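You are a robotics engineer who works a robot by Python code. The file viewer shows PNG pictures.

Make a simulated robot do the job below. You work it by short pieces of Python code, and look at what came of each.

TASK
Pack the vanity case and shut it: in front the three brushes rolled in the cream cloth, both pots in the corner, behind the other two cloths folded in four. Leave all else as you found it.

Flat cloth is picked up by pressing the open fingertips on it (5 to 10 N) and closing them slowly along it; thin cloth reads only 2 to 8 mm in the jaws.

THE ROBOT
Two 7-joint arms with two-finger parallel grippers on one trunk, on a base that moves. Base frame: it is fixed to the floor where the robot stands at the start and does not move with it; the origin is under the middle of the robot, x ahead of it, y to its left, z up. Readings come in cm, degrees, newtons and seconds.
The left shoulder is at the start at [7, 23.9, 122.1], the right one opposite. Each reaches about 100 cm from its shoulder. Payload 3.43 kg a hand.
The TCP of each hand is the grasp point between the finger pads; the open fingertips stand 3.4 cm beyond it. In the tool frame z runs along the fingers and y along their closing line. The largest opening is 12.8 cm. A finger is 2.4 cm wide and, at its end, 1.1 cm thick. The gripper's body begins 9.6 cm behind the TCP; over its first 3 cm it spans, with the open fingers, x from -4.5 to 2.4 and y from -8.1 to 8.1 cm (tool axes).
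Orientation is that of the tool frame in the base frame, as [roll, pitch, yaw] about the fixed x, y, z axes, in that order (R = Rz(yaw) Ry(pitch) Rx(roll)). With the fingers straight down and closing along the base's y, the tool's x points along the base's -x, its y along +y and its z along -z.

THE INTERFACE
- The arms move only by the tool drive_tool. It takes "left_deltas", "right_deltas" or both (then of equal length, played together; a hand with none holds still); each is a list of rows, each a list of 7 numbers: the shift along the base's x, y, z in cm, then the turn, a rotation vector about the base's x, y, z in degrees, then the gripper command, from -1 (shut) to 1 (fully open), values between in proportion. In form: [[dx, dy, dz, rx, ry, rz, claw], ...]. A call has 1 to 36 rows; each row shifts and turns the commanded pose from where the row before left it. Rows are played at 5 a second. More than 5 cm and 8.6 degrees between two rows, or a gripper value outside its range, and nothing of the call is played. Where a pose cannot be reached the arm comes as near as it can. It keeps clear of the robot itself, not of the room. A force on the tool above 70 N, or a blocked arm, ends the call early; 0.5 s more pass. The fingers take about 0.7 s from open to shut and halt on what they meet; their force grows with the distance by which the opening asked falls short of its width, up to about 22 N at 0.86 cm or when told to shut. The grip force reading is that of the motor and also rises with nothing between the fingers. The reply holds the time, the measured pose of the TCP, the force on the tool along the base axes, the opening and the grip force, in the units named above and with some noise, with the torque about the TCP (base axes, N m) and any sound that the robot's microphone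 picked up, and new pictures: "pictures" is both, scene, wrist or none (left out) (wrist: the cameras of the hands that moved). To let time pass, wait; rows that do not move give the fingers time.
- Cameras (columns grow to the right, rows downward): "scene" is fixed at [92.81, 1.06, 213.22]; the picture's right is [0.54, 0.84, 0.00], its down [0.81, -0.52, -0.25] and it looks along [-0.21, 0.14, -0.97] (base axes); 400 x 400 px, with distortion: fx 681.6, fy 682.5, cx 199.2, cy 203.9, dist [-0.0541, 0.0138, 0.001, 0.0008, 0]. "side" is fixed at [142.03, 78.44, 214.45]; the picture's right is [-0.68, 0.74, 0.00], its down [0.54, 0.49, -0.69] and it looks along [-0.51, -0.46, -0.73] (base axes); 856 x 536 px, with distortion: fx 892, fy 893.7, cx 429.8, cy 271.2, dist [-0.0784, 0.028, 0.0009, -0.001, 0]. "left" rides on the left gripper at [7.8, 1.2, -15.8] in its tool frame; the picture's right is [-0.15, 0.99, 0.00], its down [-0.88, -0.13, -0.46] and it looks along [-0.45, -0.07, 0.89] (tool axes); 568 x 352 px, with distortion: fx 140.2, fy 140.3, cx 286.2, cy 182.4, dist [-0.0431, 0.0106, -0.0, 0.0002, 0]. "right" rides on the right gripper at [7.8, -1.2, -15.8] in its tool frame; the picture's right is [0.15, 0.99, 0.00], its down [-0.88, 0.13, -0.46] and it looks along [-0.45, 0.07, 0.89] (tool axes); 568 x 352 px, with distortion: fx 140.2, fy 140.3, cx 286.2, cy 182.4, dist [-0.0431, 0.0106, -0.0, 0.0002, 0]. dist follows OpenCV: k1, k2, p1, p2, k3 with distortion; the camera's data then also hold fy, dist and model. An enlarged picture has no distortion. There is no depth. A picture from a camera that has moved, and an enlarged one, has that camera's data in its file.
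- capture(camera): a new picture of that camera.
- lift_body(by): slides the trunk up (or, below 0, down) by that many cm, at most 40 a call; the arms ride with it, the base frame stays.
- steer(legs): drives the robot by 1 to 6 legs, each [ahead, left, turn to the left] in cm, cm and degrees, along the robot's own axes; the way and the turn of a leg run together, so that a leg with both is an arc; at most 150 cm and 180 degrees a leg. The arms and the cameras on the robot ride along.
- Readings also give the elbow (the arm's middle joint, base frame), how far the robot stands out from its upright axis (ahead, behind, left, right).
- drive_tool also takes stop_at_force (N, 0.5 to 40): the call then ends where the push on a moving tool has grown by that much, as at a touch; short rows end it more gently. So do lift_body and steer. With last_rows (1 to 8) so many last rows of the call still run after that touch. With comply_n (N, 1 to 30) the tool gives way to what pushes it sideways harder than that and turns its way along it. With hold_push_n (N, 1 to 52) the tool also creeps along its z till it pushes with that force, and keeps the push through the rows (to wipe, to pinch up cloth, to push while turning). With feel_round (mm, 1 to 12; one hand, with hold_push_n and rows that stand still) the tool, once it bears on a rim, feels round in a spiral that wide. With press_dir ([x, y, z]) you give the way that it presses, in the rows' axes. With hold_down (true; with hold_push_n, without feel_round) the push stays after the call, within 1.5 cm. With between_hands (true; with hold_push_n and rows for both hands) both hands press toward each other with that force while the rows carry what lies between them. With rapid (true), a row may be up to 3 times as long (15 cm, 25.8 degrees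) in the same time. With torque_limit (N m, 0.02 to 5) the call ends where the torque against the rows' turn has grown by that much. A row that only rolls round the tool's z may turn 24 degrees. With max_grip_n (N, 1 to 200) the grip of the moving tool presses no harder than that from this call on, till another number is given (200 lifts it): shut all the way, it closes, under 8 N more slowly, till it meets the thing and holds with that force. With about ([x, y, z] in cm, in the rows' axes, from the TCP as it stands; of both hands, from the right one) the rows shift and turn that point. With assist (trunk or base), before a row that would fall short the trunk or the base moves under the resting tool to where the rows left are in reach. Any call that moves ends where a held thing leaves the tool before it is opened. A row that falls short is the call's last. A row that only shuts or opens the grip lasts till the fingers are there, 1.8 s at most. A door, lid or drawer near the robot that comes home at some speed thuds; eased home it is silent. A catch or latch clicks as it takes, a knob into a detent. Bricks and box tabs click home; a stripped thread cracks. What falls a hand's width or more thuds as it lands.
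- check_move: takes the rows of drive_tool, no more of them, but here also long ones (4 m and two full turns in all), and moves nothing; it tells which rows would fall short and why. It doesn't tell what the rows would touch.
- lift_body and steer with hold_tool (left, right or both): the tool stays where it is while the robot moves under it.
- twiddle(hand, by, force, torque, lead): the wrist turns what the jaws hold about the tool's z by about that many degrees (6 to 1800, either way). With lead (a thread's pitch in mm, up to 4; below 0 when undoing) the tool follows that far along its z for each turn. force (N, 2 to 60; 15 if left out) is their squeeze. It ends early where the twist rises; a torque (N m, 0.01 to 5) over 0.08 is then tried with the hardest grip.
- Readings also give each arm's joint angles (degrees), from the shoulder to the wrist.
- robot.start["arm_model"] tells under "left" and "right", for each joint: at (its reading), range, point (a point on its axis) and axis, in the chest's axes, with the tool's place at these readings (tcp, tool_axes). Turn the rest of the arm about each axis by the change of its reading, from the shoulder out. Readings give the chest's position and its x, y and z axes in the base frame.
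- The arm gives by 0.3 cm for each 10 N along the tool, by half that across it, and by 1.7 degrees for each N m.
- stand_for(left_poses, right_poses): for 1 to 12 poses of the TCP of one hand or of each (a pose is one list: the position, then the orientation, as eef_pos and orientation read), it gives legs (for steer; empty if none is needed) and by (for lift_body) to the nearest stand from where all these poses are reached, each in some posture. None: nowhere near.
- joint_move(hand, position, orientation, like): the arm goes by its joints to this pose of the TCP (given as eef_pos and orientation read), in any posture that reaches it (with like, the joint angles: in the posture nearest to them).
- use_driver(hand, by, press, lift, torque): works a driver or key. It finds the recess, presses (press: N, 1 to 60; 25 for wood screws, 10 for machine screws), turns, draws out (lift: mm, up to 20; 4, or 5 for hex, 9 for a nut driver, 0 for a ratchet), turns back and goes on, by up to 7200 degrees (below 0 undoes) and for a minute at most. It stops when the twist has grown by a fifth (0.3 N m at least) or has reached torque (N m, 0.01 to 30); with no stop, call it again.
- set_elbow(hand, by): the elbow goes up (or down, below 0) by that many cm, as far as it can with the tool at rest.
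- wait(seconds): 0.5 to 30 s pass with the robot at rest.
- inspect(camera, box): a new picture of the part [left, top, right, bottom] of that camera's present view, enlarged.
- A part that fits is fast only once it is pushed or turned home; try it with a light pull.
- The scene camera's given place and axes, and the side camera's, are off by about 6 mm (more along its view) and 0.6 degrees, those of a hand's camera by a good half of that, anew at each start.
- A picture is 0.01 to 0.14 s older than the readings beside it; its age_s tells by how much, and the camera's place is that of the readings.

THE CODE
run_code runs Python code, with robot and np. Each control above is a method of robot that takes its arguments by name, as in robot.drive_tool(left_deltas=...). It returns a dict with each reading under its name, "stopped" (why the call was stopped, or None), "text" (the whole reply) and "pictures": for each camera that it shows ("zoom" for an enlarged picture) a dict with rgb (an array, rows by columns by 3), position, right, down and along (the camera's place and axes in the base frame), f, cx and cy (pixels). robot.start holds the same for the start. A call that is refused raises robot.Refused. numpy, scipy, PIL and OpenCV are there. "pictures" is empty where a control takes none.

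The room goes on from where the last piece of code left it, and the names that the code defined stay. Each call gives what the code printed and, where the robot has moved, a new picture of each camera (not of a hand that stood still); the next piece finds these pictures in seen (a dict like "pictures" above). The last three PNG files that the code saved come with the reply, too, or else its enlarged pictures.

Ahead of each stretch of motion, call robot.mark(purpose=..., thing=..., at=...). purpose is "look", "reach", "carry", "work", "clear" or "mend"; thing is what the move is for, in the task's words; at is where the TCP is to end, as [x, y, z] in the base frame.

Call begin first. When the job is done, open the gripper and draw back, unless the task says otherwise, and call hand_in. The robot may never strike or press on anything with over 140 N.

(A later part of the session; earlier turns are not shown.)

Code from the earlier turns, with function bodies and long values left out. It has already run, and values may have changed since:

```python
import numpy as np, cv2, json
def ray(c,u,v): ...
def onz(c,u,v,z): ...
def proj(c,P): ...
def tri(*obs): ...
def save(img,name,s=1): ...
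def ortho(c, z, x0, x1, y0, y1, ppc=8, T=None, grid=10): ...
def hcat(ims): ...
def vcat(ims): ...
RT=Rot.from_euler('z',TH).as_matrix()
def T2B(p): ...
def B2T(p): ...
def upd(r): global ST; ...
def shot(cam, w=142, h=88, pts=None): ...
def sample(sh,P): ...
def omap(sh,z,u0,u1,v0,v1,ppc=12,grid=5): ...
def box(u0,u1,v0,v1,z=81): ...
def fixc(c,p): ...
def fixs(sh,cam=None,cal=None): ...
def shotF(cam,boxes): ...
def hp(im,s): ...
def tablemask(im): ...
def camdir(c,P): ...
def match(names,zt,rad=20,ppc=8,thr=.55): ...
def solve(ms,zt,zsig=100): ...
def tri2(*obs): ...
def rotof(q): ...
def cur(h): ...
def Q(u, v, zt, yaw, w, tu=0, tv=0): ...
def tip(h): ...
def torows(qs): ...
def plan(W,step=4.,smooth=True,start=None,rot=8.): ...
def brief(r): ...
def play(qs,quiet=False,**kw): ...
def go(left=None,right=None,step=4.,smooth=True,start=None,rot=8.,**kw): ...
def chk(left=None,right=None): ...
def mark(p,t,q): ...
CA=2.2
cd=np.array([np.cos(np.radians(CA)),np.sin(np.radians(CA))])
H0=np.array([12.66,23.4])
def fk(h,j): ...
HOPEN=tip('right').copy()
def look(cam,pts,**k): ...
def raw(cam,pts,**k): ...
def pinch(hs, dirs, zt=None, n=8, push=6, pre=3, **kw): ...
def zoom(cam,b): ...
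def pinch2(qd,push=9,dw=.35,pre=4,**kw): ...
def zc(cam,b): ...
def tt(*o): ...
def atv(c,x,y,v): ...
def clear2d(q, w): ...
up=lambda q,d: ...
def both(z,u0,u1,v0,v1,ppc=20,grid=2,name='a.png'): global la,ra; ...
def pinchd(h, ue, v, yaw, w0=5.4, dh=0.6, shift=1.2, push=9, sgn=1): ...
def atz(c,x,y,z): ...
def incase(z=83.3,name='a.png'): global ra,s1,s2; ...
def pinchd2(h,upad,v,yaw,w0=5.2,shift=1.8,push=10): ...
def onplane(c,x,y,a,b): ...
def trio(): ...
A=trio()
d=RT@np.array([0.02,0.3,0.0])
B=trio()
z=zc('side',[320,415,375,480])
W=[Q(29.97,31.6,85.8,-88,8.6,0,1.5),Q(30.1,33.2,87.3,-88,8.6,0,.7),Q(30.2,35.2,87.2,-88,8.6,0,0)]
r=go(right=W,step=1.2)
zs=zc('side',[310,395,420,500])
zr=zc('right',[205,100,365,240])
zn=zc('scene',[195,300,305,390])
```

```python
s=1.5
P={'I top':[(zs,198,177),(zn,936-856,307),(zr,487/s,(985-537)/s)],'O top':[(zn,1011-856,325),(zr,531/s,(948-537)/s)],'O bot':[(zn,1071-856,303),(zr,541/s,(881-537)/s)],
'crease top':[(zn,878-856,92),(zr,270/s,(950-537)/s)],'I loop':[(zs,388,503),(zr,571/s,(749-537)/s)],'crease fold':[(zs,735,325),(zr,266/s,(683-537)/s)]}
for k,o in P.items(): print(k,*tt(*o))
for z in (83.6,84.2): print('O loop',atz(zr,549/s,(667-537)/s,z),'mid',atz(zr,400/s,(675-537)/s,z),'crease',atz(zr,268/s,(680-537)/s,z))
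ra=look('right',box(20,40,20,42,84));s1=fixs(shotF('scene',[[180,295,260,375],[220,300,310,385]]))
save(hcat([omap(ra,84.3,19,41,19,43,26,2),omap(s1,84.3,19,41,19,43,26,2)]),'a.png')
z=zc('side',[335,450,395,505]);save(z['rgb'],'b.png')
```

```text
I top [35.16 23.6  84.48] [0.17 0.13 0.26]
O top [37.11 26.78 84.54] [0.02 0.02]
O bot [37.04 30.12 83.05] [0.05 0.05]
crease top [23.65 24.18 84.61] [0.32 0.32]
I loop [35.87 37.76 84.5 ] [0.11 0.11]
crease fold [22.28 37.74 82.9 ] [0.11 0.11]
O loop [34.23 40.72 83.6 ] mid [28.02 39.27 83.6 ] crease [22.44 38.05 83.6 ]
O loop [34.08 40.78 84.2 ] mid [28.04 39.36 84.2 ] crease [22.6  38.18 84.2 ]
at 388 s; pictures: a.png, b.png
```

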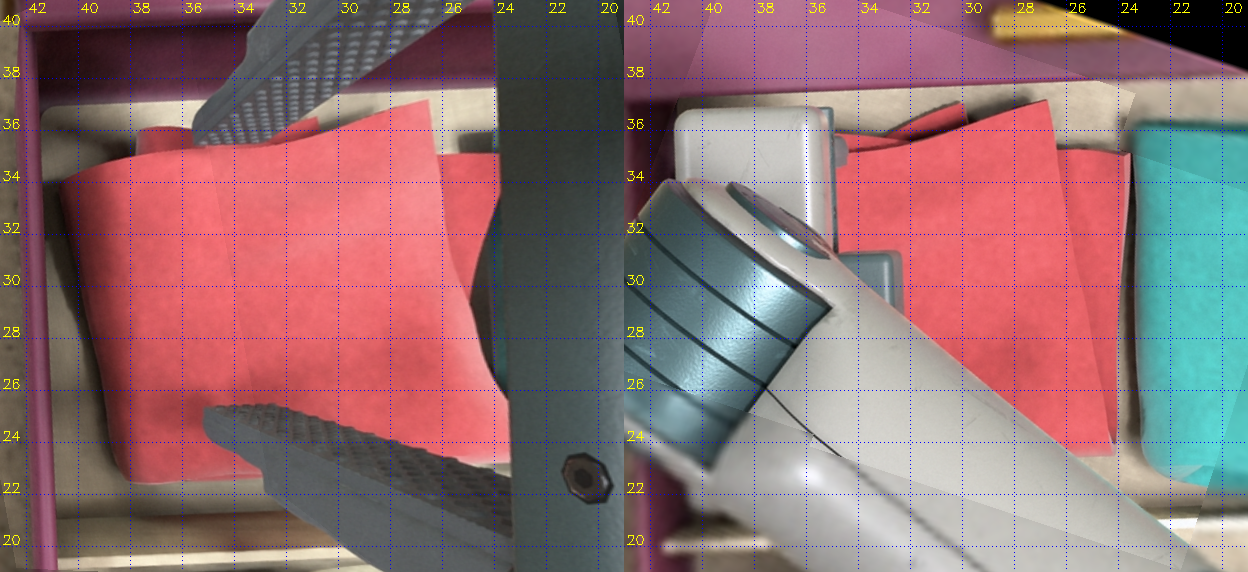

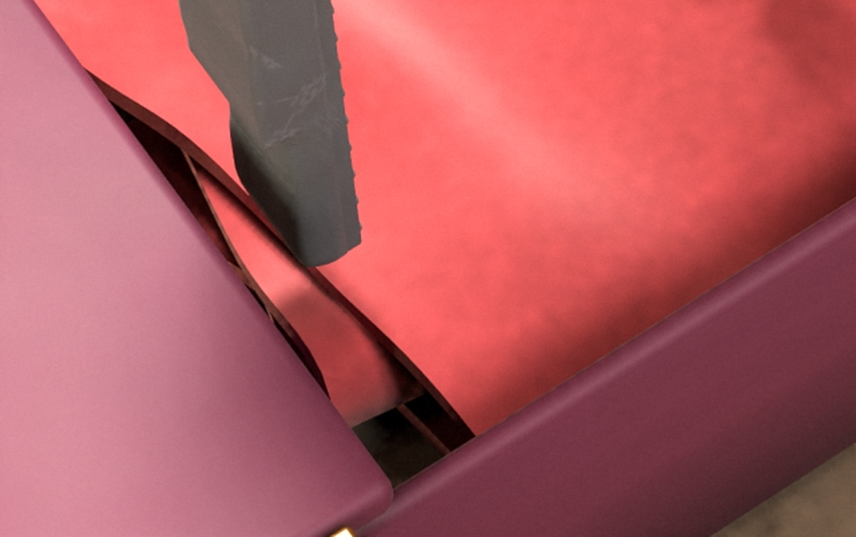

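```python
mark('work','red cloth',Q(29.9,37.8,85,-88,8.6,0,0))
A=trio()
r=go(right=[Q(30.0,35.1,85.9,-88,8.6),Q(29.9,35.1,85.0,-88,8.6),Q(29.85,36.5,85.0,-88,8.6)],step=.4,smooth=False)
B=trio()
save(vcat([hcat([A[0]['rgb'],A[2]['rgb']]),hcat([B[0]['rgb'],B[2]['rgb']])]),'a.png');save(hcat([A[1]['rgb'],B[1]['rgb']]),'b.png')
```

```text
11 rows
left tip [31.96 88.92 97.04] yaw/tilt [180.1  -0.1   0.1] w 4.37 gf 0.0 F [-0.2 -0.  -0.9] j [84, 45, -100, 102, -97, 77, 58]
right tip [29.8  36.46 85.01] yaw/tilt [-87.9   0.1   0.1] w 8.56 gf 0.0 F [-0.1 -1.3  0.2] j [59, 44, -82, 98, -114, 80, -38]
t 391.0 stopped None ["right joints allow a turn about the tool's z of: [240.0, -140.0]"]
at 391 s; pictures: scene, right, side, a.png, b.png
```

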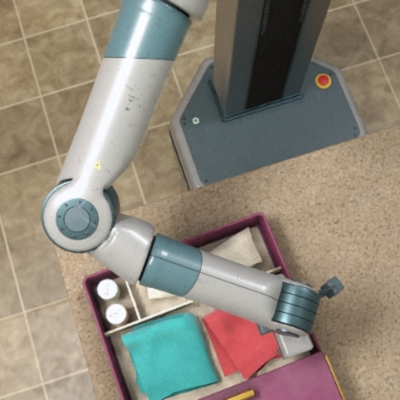

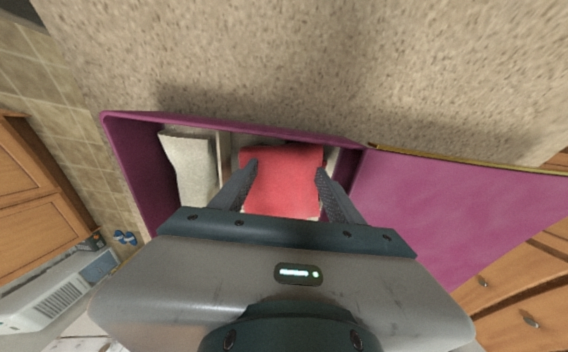

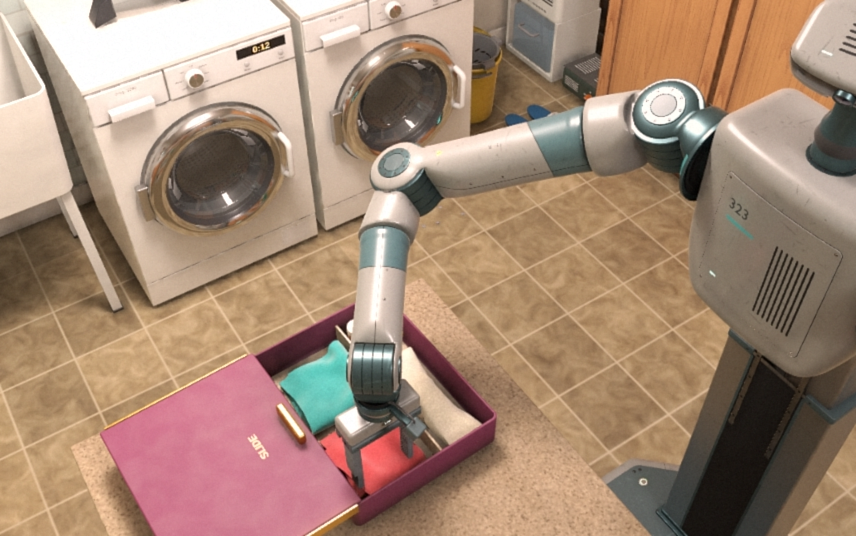

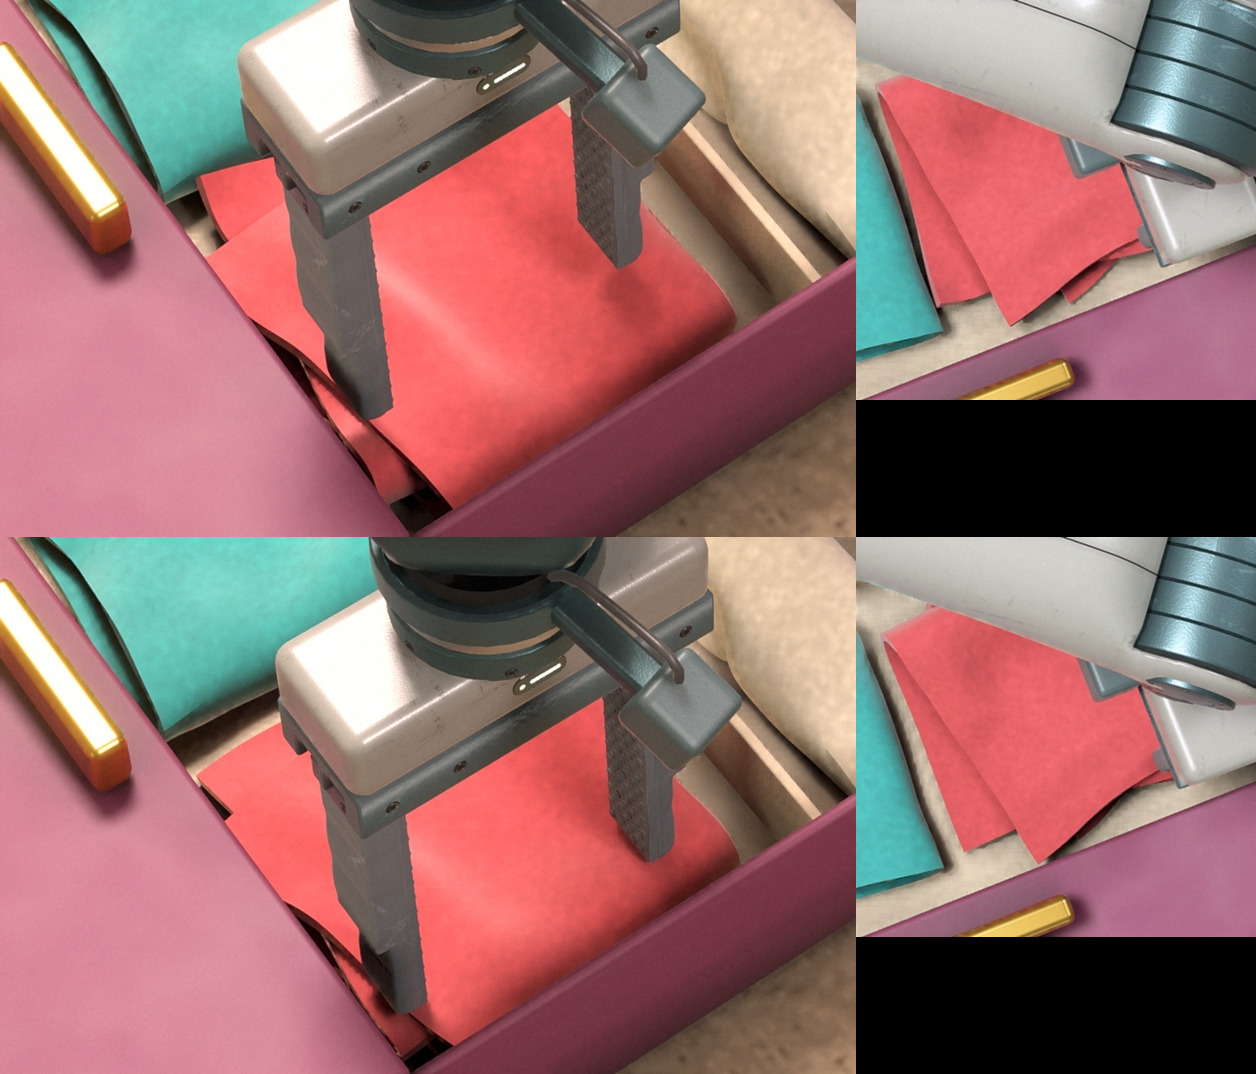

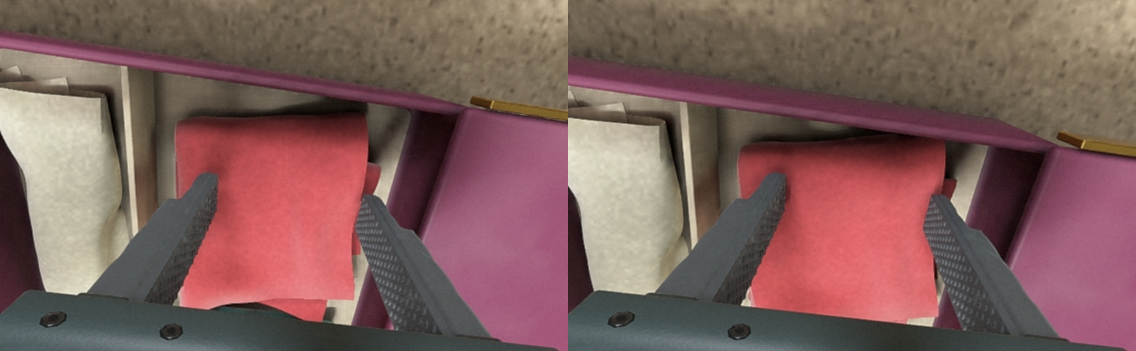

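```python
A=B
r=go(right=[Q(29.85,36.45,84.72,-88,8.6,0,-3),Q(29.8,37.9,84.72,-94,8.6,0,-3)],step=.35,smooth=False)
B=trio()
save(vcat([hcat([A[0]['rgb'],A[2]['rgb']]),hcat([B[0]['rgb'],B[2]['rgb']])]),'a.png');save(hcat([A[1]['rgb'],B[1]['rgb']]),'b.png')
s1=fixs(shotF('scene',[[180,295,260,375],[220,300,310,385]]));save(omap(s1,84.3,19,41,19,43,26,2),'c.png')
```

```text
6 rows
left tip [31.97 88.94 97.03] yaw/tilt [180.1  -0.1   0.1] w 4.37 gf 0.0 F [ 0.1  0.9 -0.4] j [84, 45, -100, 102, -97, 77, 58]
right tip [29.86 37.85 84.69] yaw/tilt [-94.2  -0.1  -3.1] w 8.56 gf 0.1 F [ 0.  -0.4  1.3] j [58, 44, -81, 100, -118, 79, -28]
t 392.5 stopped None ["right joints allow a turn about the tool's z of: [240.0, -150.0]"]
at 392 s; pictures: scene, right, side, a.png, b.png, c.png
```

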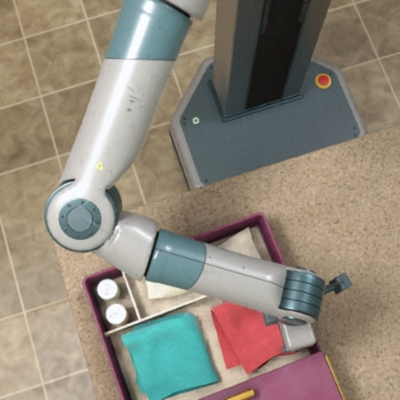

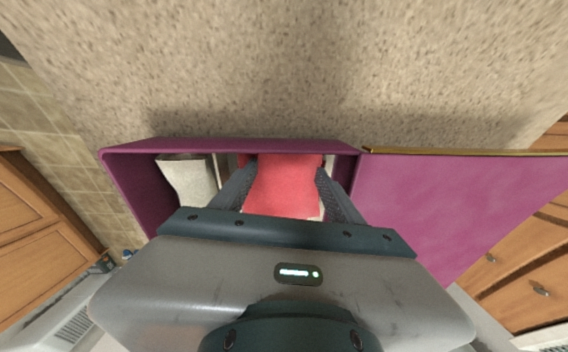

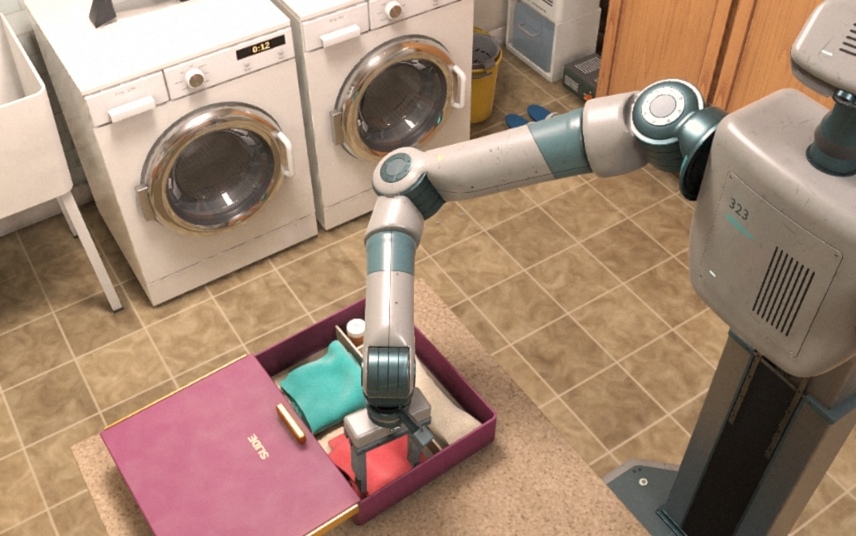

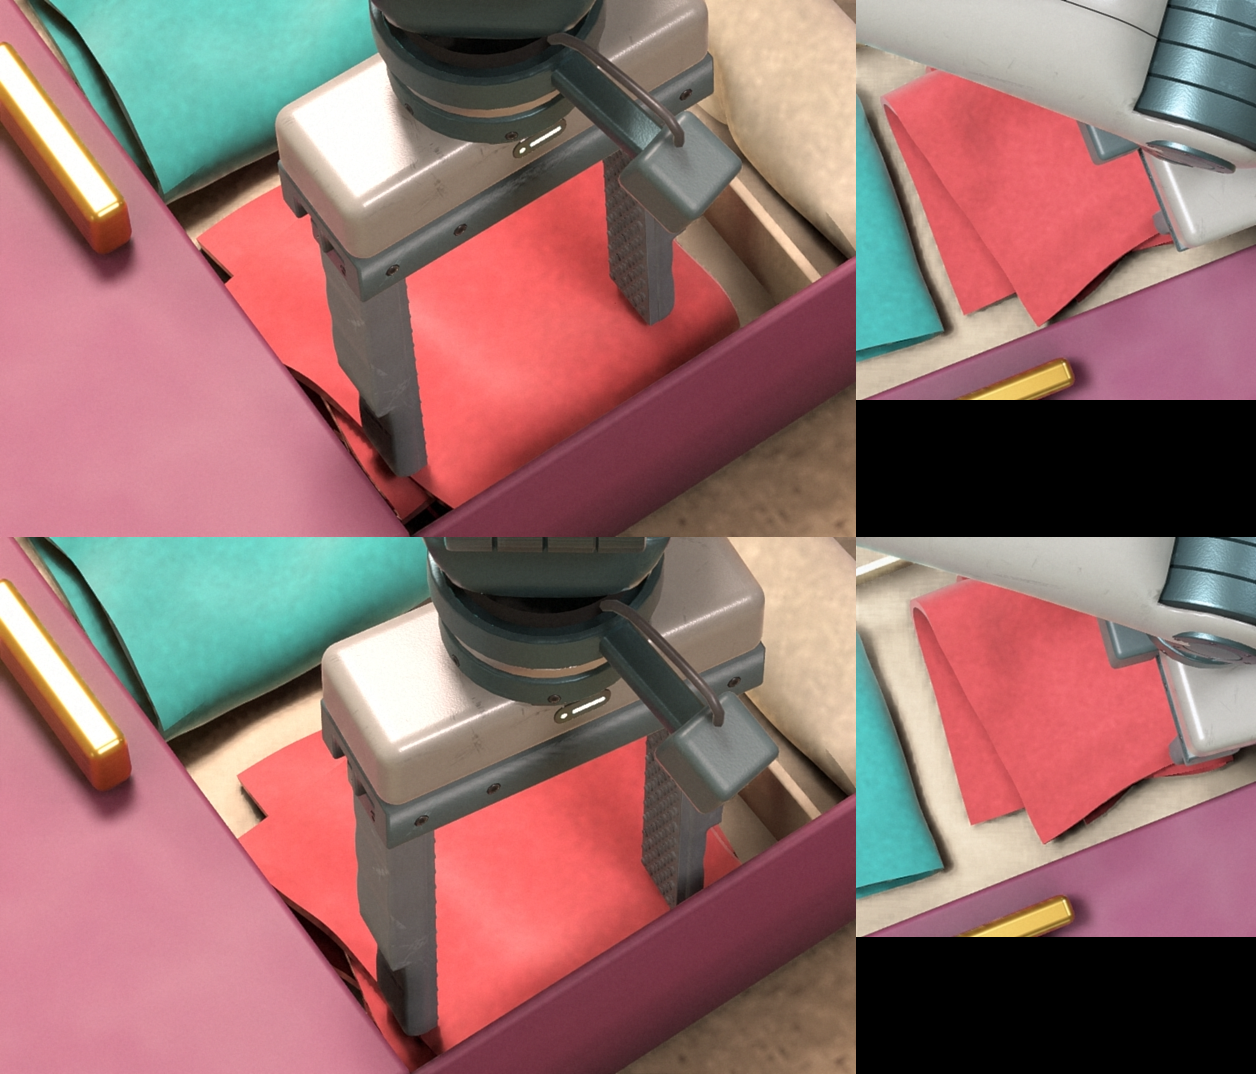

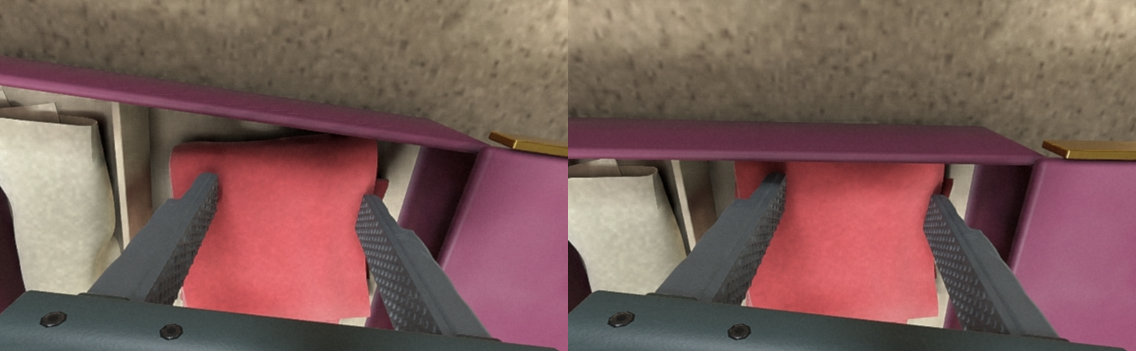

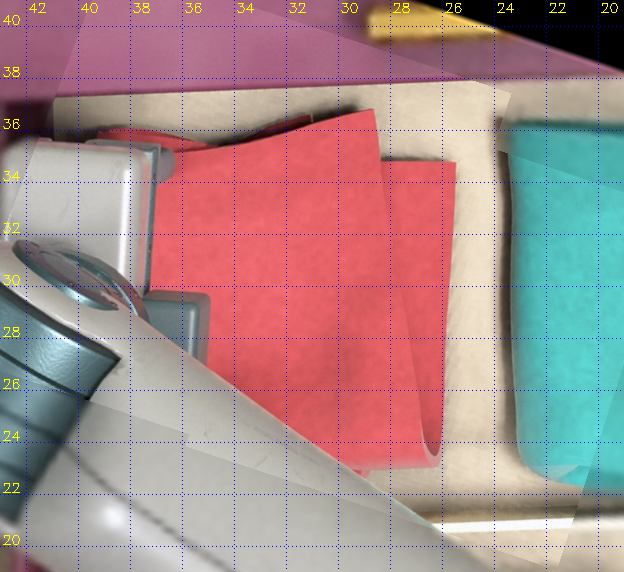

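```python
W=[Q(29.85,37.8,87.5,-93,8.6,0,-2),Q(30.6,35.5,93.5,-91,7.5),Q(35.5,28.5,96.5,CA-90,5.5),Q(HOPEN[0]-.2,HOPEN[1]+.1,95.0,CA-90,4.5)]
print(chk(None,W+[Q(*HOPEN,90.55,CA-90,4.5),Q(*H0,90.6,CA-90,0)])['text'][:200])
mark('reach','lid of the vanity case',Q(*HOPEN,90.55,CA-90,4.5))
r=go(right=W,step=2.5)
ra=look('right',box(20,40,20,42,84));s1=fixs(shotF('scene',[[180,295,260,375],[220,300,310,385]]));s2=fixs(shotF('side',[[310,390,450,510]]))
save(vcat([hcat([omap(ra,84.3,19,41,19,43,26,2),omap(s1,84.3,19,41,19,43,26,2)])]),'a.png')
save(zoom('side',[260,300,510,520]),'b.png')
```

```text
right hand would fall short: row 5, 6 (row 5: joint 7 at its end (1 is at the shoulder); short by 1.7 cm and 68.0 degrees; another posture of the arm reaches the last pose; with assist the robot looks for a place from which the rows are in reach)
right hand would fall short: row 5, 6 (row 5: joint 7 at its end (1 is at the shoulder); short by 1.7 cm and 68.0 degrees; another posture of the arm reaches the last pose; with assist the robot looks
14 rows
left tip [31.95 88.9  97.06] yaw/tilt [180.   0.   0.] w 4.37 gf 0.2 F [ 0.3  1.  -0.4] j [84, 45, -100, 102, -97, 77, 58]
right tip [39.7  24.55 95.01] yaw/tilt [-87.7   0.3  -0.1] w 4.53 gf 0.1 F [-0.5  0.4  0.8] j [69, 47, -76, 79, -104, 86, -61]
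t 395.8 stopped None ["right joints allow a turn about the tool's z of: [240.0, -110.0]"]
at 396 s; pictures: scene, right, side, a.png, b.png
```

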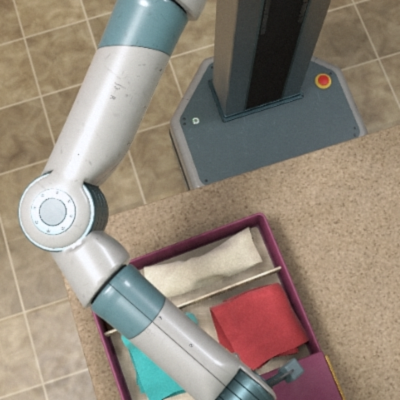

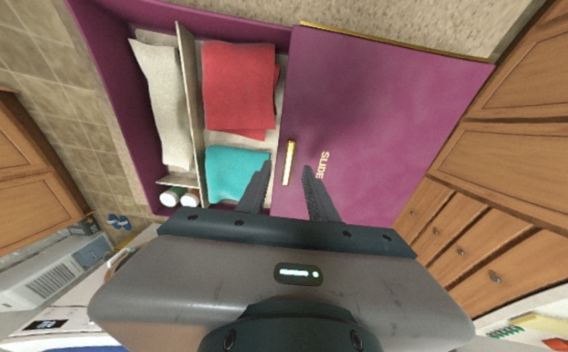

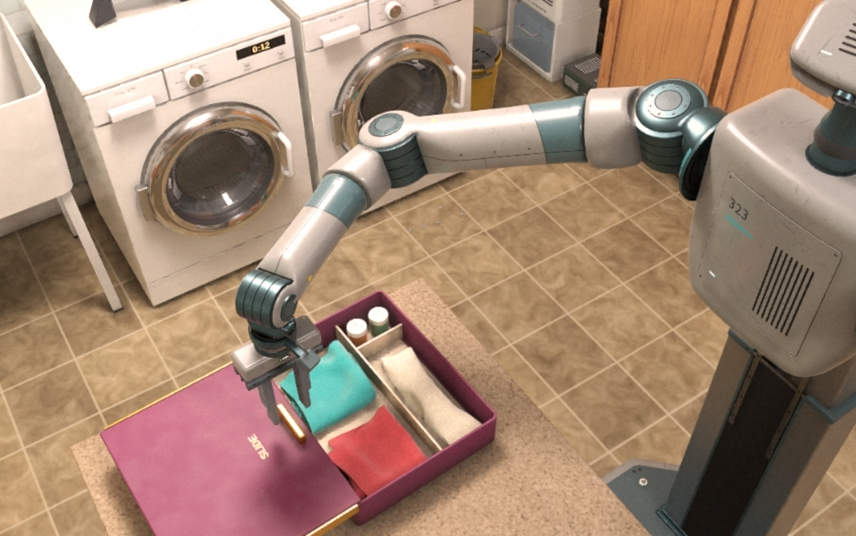

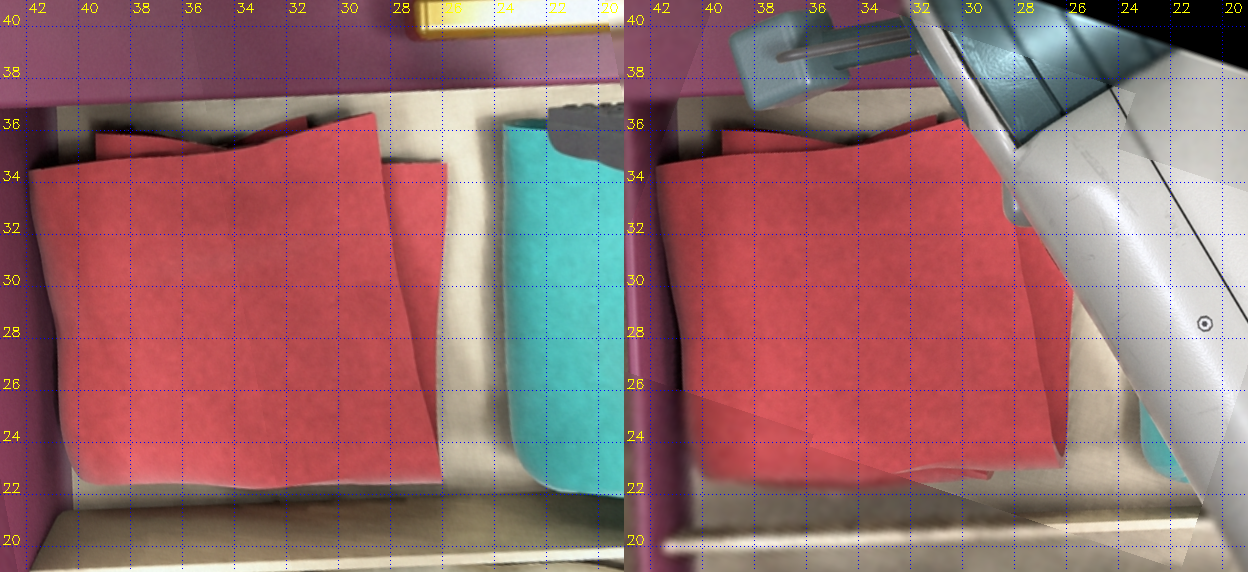

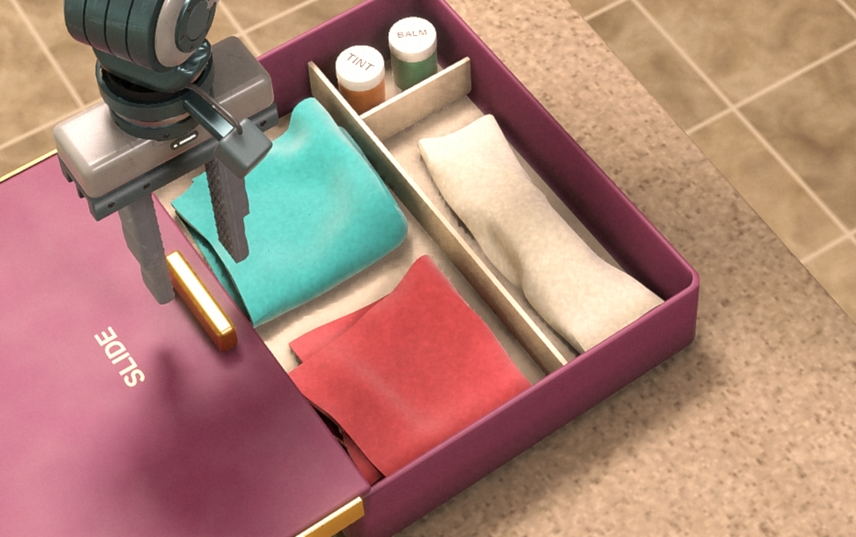

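```python
W=[Q(*HOPEN,90.55,CA-90,4.5)]+[Q(*(H0+s*cd),90.6,CA-90,0) for s in (22,16,10,5,0)]
c=chk(None,W);print(c['text'][:400])
zs=zc('side',[320,295,430,375]);zr=zc('right',[145,160,235,225])
save(vcat([zs['rgb'],cv2.resize(zr['rgb'],None,fx=1.5,fy=1.5)]),'a.png')
```

```text
right hand would fall short: row 1, 2 (row 1: joint 7 at its end (1 is at the shoulder); short by 1.7 cm and 68.0 degrees; another posture of the arm reaches the last pose; with assist the robot looks for a place from which the rows are in reach)
right hand would fall short: row 1, 2 (row 1: joint 7 at its end (1 is at the shoulder); short by 1.7 cm and 68.0 degrees; another posture of the arm reaches the last pose; with assist the robot looks for a place from which the rows are in reach)
at 396 s; pictures: scene, side, a.png
```

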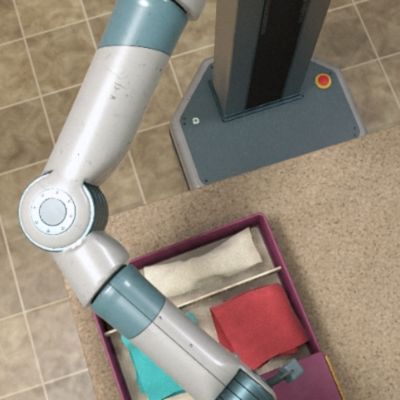

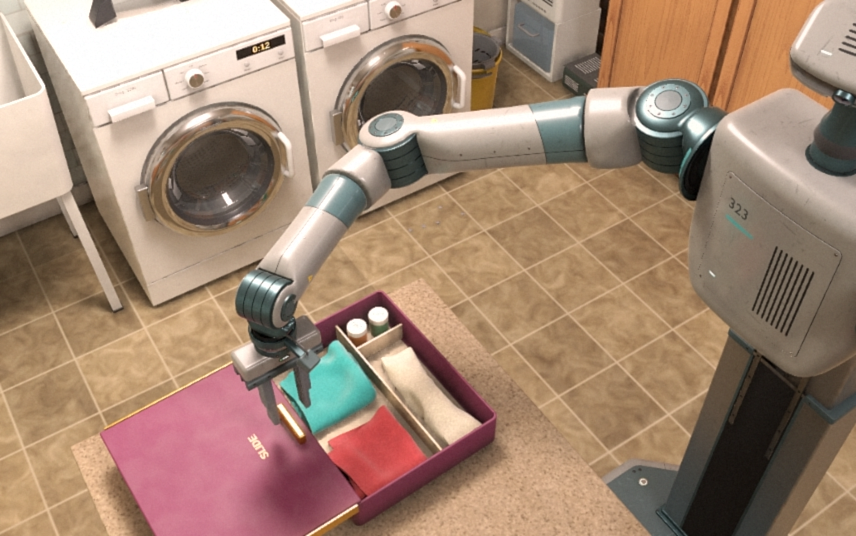

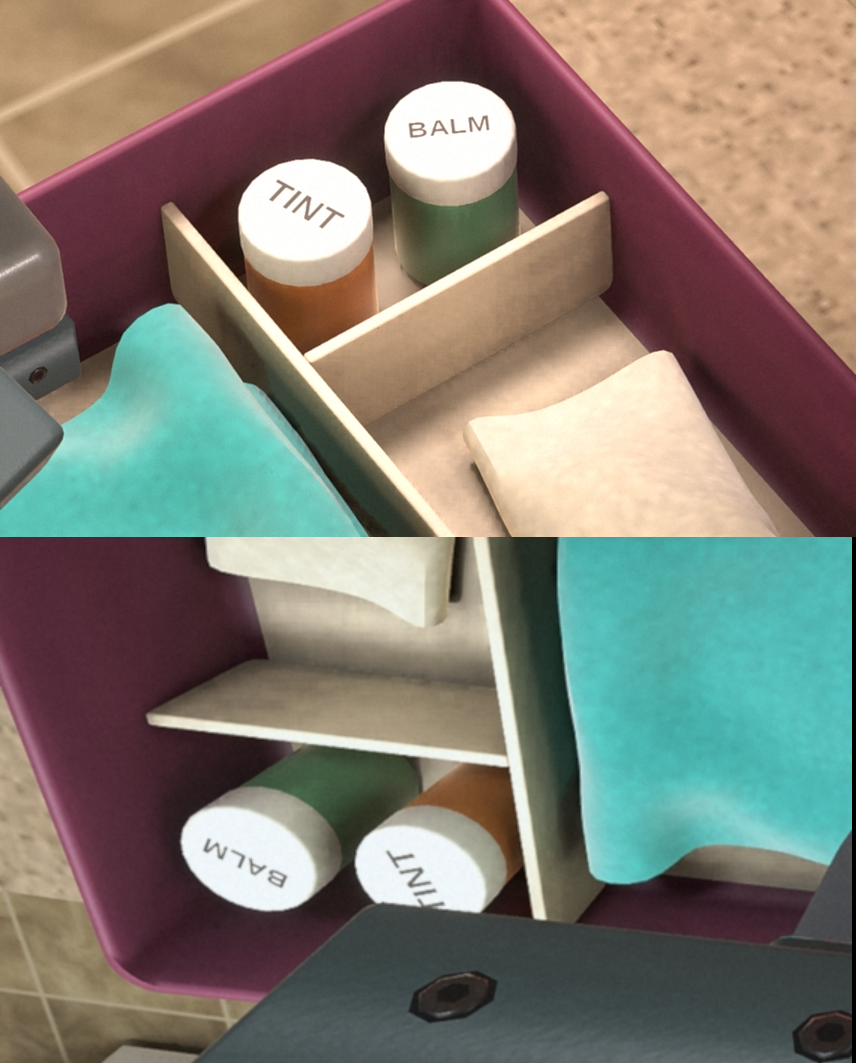

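```python
print(HOPEN,H0,cd)
W=[Q(HOPEN[0],HOPEN[1],90.55,CA-90,4.5)]+[Q(*(H0[:2]+s*cd[:2]),90.6,CA-90,0) for s in (22,16,10,5,0)]
c=chk(None,W)
s=1.5
print('balm',tt((zs,450,130),(zr,246/s,(859-537)/s)),'tint',tt((zs,305,209),(zr,420/s,(878-537)/s)),'teal',tt((zs,165,305),(zr,610/s,(880-537)/s)))
zs=zc('side',[250,385,330,460]);zr=zc('right',[255,125,325,200])
save(hcat([zs['rgb'],zr['rgb']]),'a.png')
```

```text
[39.95 24.5  90.57] [12.66 23.4 ] [1.   0.04]
every row is in reach
balm (array([14.34,  9.45, 88.05]), array([0.02, 0.02])) tint (array([19.15,  9.63, 87.99]), array([0.01, 0.01])) teal (array([23.04,  8.09, 84.9 ]), array([0.03, 0.03]))
at 396 s; pictures: scene, side, a.png
```

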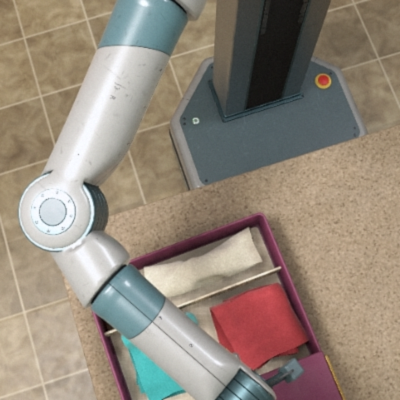

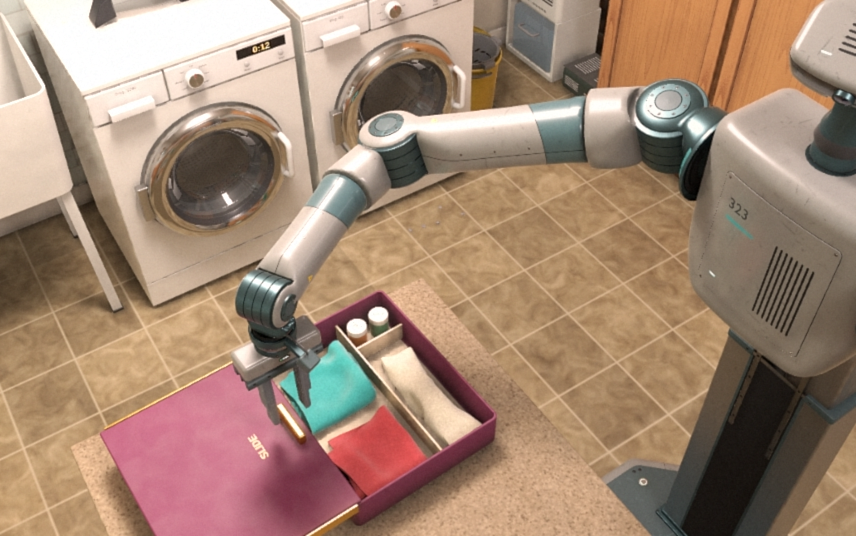

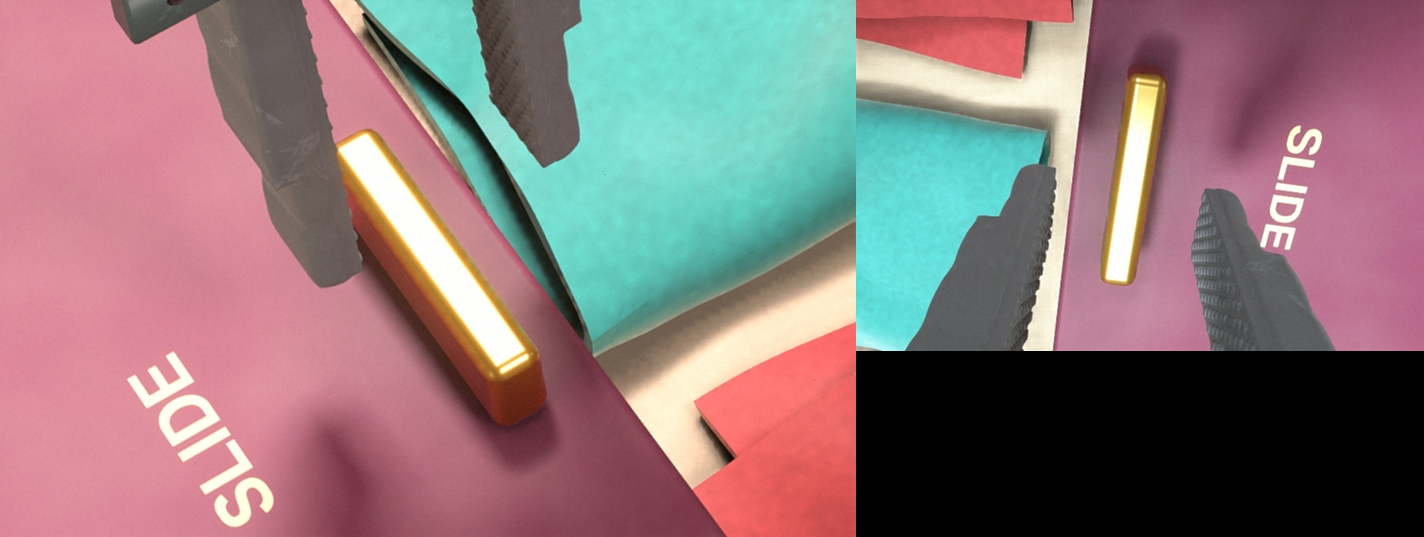

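```python
a,ea=tt((zs,512,360),(zr,1147-856,82));b,eb=tt((zs,355,141),(zr,1118-856,280));print(a,ea,b,eb,(a+b)/2)
m=(a+b)/2
assert np.linalg.norm(m[:2]-HOPEN[:2])<0.7
qg=Q(HOPEN[0],HOPEN[1],90.6,CA-90,4.5)
mark('reach','lid of the vanity case',qg)
r=go(right=[Q(HOPEN[0],HOPEN[1],90.6,CA-90,3.6)],step=1.5,smooth=False,quiet=True)
q0=Q(HOPEN[0],HOPEN[1],90.6,CA-90,0)
r=go(right=[q0,q0],smooth=False)
```

```text
[39.82 28.16 92.67] [0.08 0.08] [40.14 20.81 92.77] [0.01 0.01] [39.98 24.49 92.72]
2 rows
left tip [31.95 88.91 97.06] yaw/tilt [180.   0.   0.] w 4.37 gf 0.2 F [ 0.   1.  -0.4] j [84, 45, -100, 102, -97, 77, 58]
right tip [39.94 24.5  90.56] yaw/tilt [-87.8  -0.3  -0. ] w 1.36 gf 22.4 F [-2.2  0.6  0.8] j [66, 45, -77, 76, -106, 82, -62]
t 397.4 stopped None ["right joints allow a turn about the tool's z of: [240.0, -110.0]"]
at 397 s; pictures: scene, right, side
```

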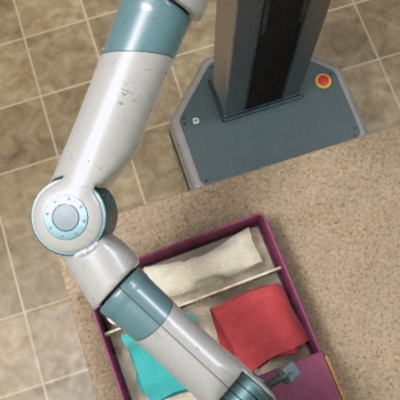

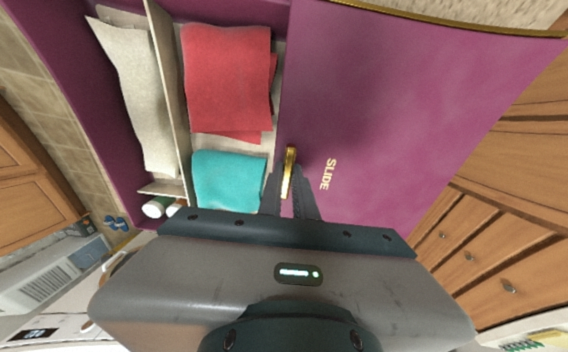

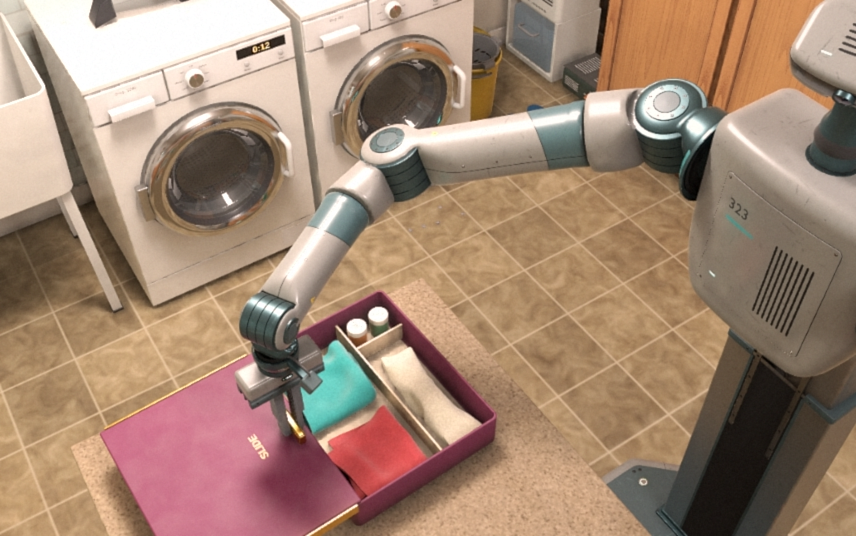

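```python
dl=(HOPEN[:2]-H0[:2]);L=np.linalg.norm(dl);dl=dl/L
Pl=lambda s,w=0:Q(*(H0[:2]+s*dl),90.6,CA-90,w)
mark('work','lid of the vanity case',Pl(0))
r=go(right=[Pl(1.8)],step=2.0)
if r['stopped'] is None:
    r=go(right=[Pl(-0.3)],step=.35,smooth=False,stop_at_force=4)
print(r['text'][-600:])
z1=zoom('side',[330,270,520,470]);z2=zoom('scene',[60,190,340,400]);save(hcat([z1,z2]),'a.png')
```

```text
15 rows
left tip [31.96 88.88 97.06] yaw/tilt [180.   -0.    0.1] w 4.37 gf 0.1 F [-0.4  0.4 -0.3] j [84, 45, -100, 102, -97, 77, 58]
right tip [14.59 23.49 90.57] yaw/tilt [-87.6  -0.1  -0.2] w 1.4 gf 21.8 F [1.  1.3 1.1] j [54, 72, -79, 124, -113, 76, -39]
t 400.8 stopped None ["right joints allow a turn about the tool's z of: [210.0, -130.0]"]
7 rows
left tip [31.97 88.87 97.05] yaw/tilt [180.   -0.    0.1] w 4.37 gf 0.0 F [-0.4  0.4 -0.4] j [84, 45, -100, 102, -97, 77, 58]
right tip [12.44 23.39 90.58] yaw/tilt [-87.9   0.2   0. ] w 1.4 gf 22.3 F [3.2 2.8 0.8] j [52, 74, -80, 127, -114, 75, -37]
t 402.6 stopped None ["right joints allow a turn about the tool's z of: [210.0, -130.0]", 'heard: thud']
87, 93.98]
right_orientation: [-180.0, -0.2, 78.1]
right_wrist_force: [3.8, 1.9, 0.8]
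right_torque: [-0.23, 0.08, 0.15]
right_gripper_width: 1.4
right_finger_force: 22.3
right_joint angles: [52.2, 74.5, -79.6, 127.0, -114.1, 75.2, -37.4]
right_elbow: [43.5, -7.8, 127.5]
right joints allow a turn about the tool's z of: [210.0, -130.0]
trunk travel left (down, up): [-84.0, 10.0]
robot x, y, heading: [40.73, 59.31, -13.9]
stands out: [70.0, 30.0, 60.0, 72.0]
chest position: [41.2, 58.97, 135.93]
chest axes: [[0.9705, -0.2412, -0.0038], [0.2412, 0.9705, 0.0006], [0.0036, -0.0015, 1.0]]
heard: thud
at 403 s; pictures: scene, right, side, a.png
```

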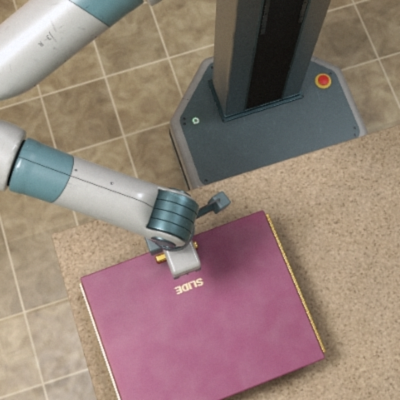

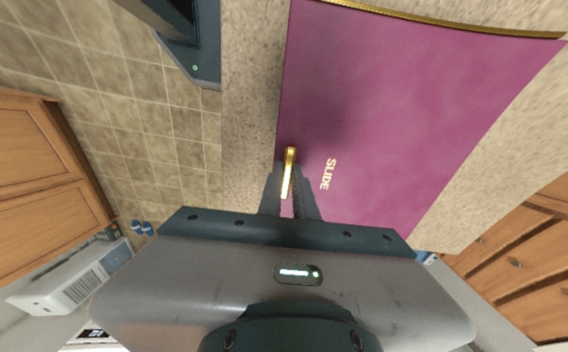

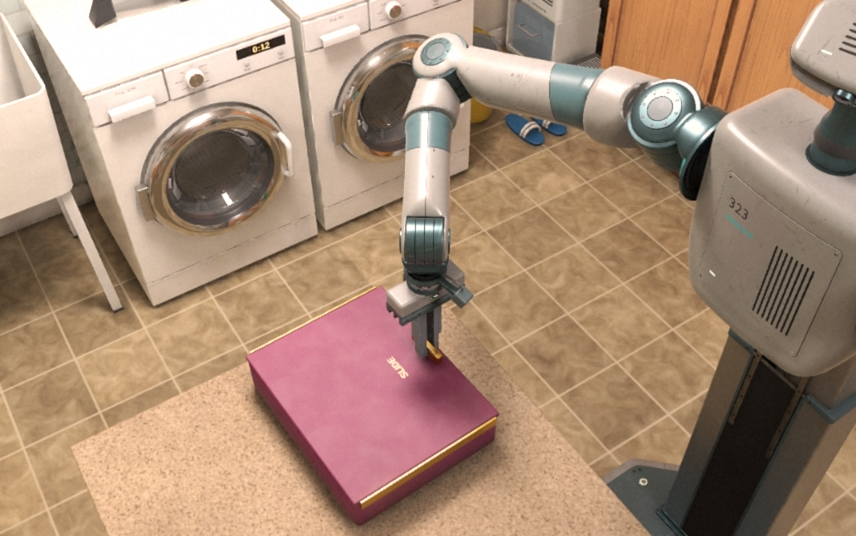

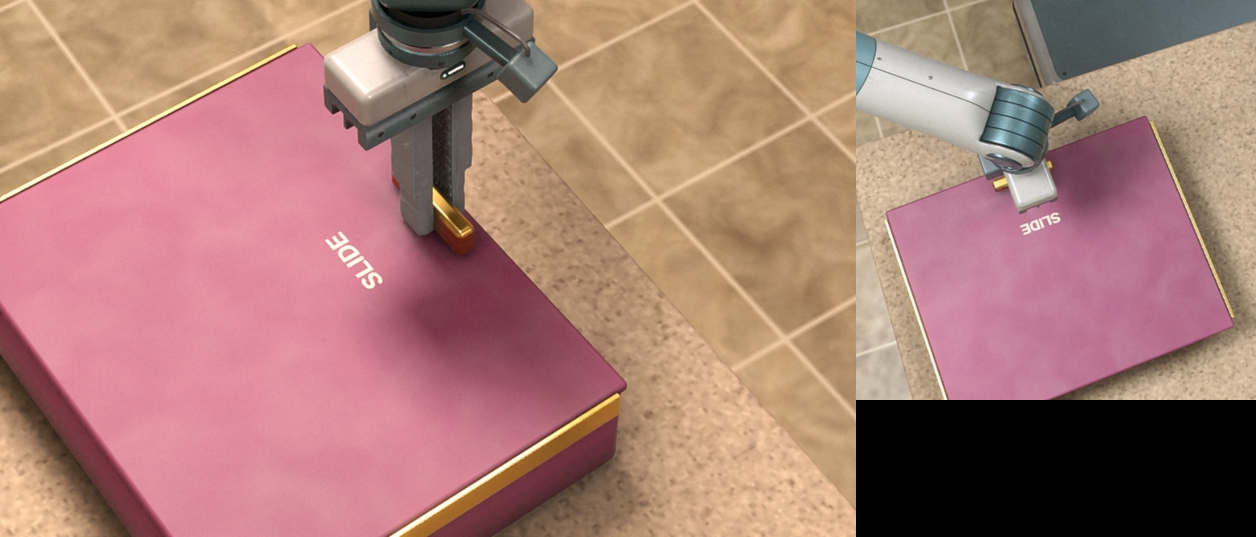

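```python
t=tip('right')
qe=Q(t[0]-2,t[1]+1,106,CA-90,7)
mark('clear','lid of the vanity case',qe)
q1=Q(t[0],t[1],90.6,CA-90,4.5)
r=go(right=[q1,q1],smooth=False,quiet=True)
r=go(right=[Q(t[0],t[1],95,CA-90,5),qe],step=2.5)
zs=zc('side',[230,270,520,530]);zn=zc('scene',[60,190,340,400]);save(hcat([zs['rgb'],zn['rgb']]),'a.png')
s0=robot.start['pictures'] if 'pictures' in robot.start else None
a=robot.capture(camera='side')['pictures']['side']['rgb'];b=robot.capture(camera='scene')['pictures']['scene']['rgb']
save(vcat([hcat([s0['side']['rgb'],s0['scene']['rgb']]),hcat([a,b])]),'b.png')
```

```text
9 rows
left tip [31.96 88.86 97.06] yaw/tilt [180.   -0.    0.1] w 4.37 gf 0.0 F [ 0.   0.2 -0.4] j [84, 45, -100, 102, -97, 77, 58]
right tip [ 10.47  24.4  105.97] yaw/tilt [-87.8  -0.3  -0.3] w 6.88 gf 0.1 F [-0.1  0.1  0. ] j [68, 80, -71, 139, -95, 91, -34]
t 405.7 stopped None ["right joints allow a turn about the tool's z of: [200.0, -130.0]"]
at 406 s; pictures: scene, right, side, a.png, b.png
```

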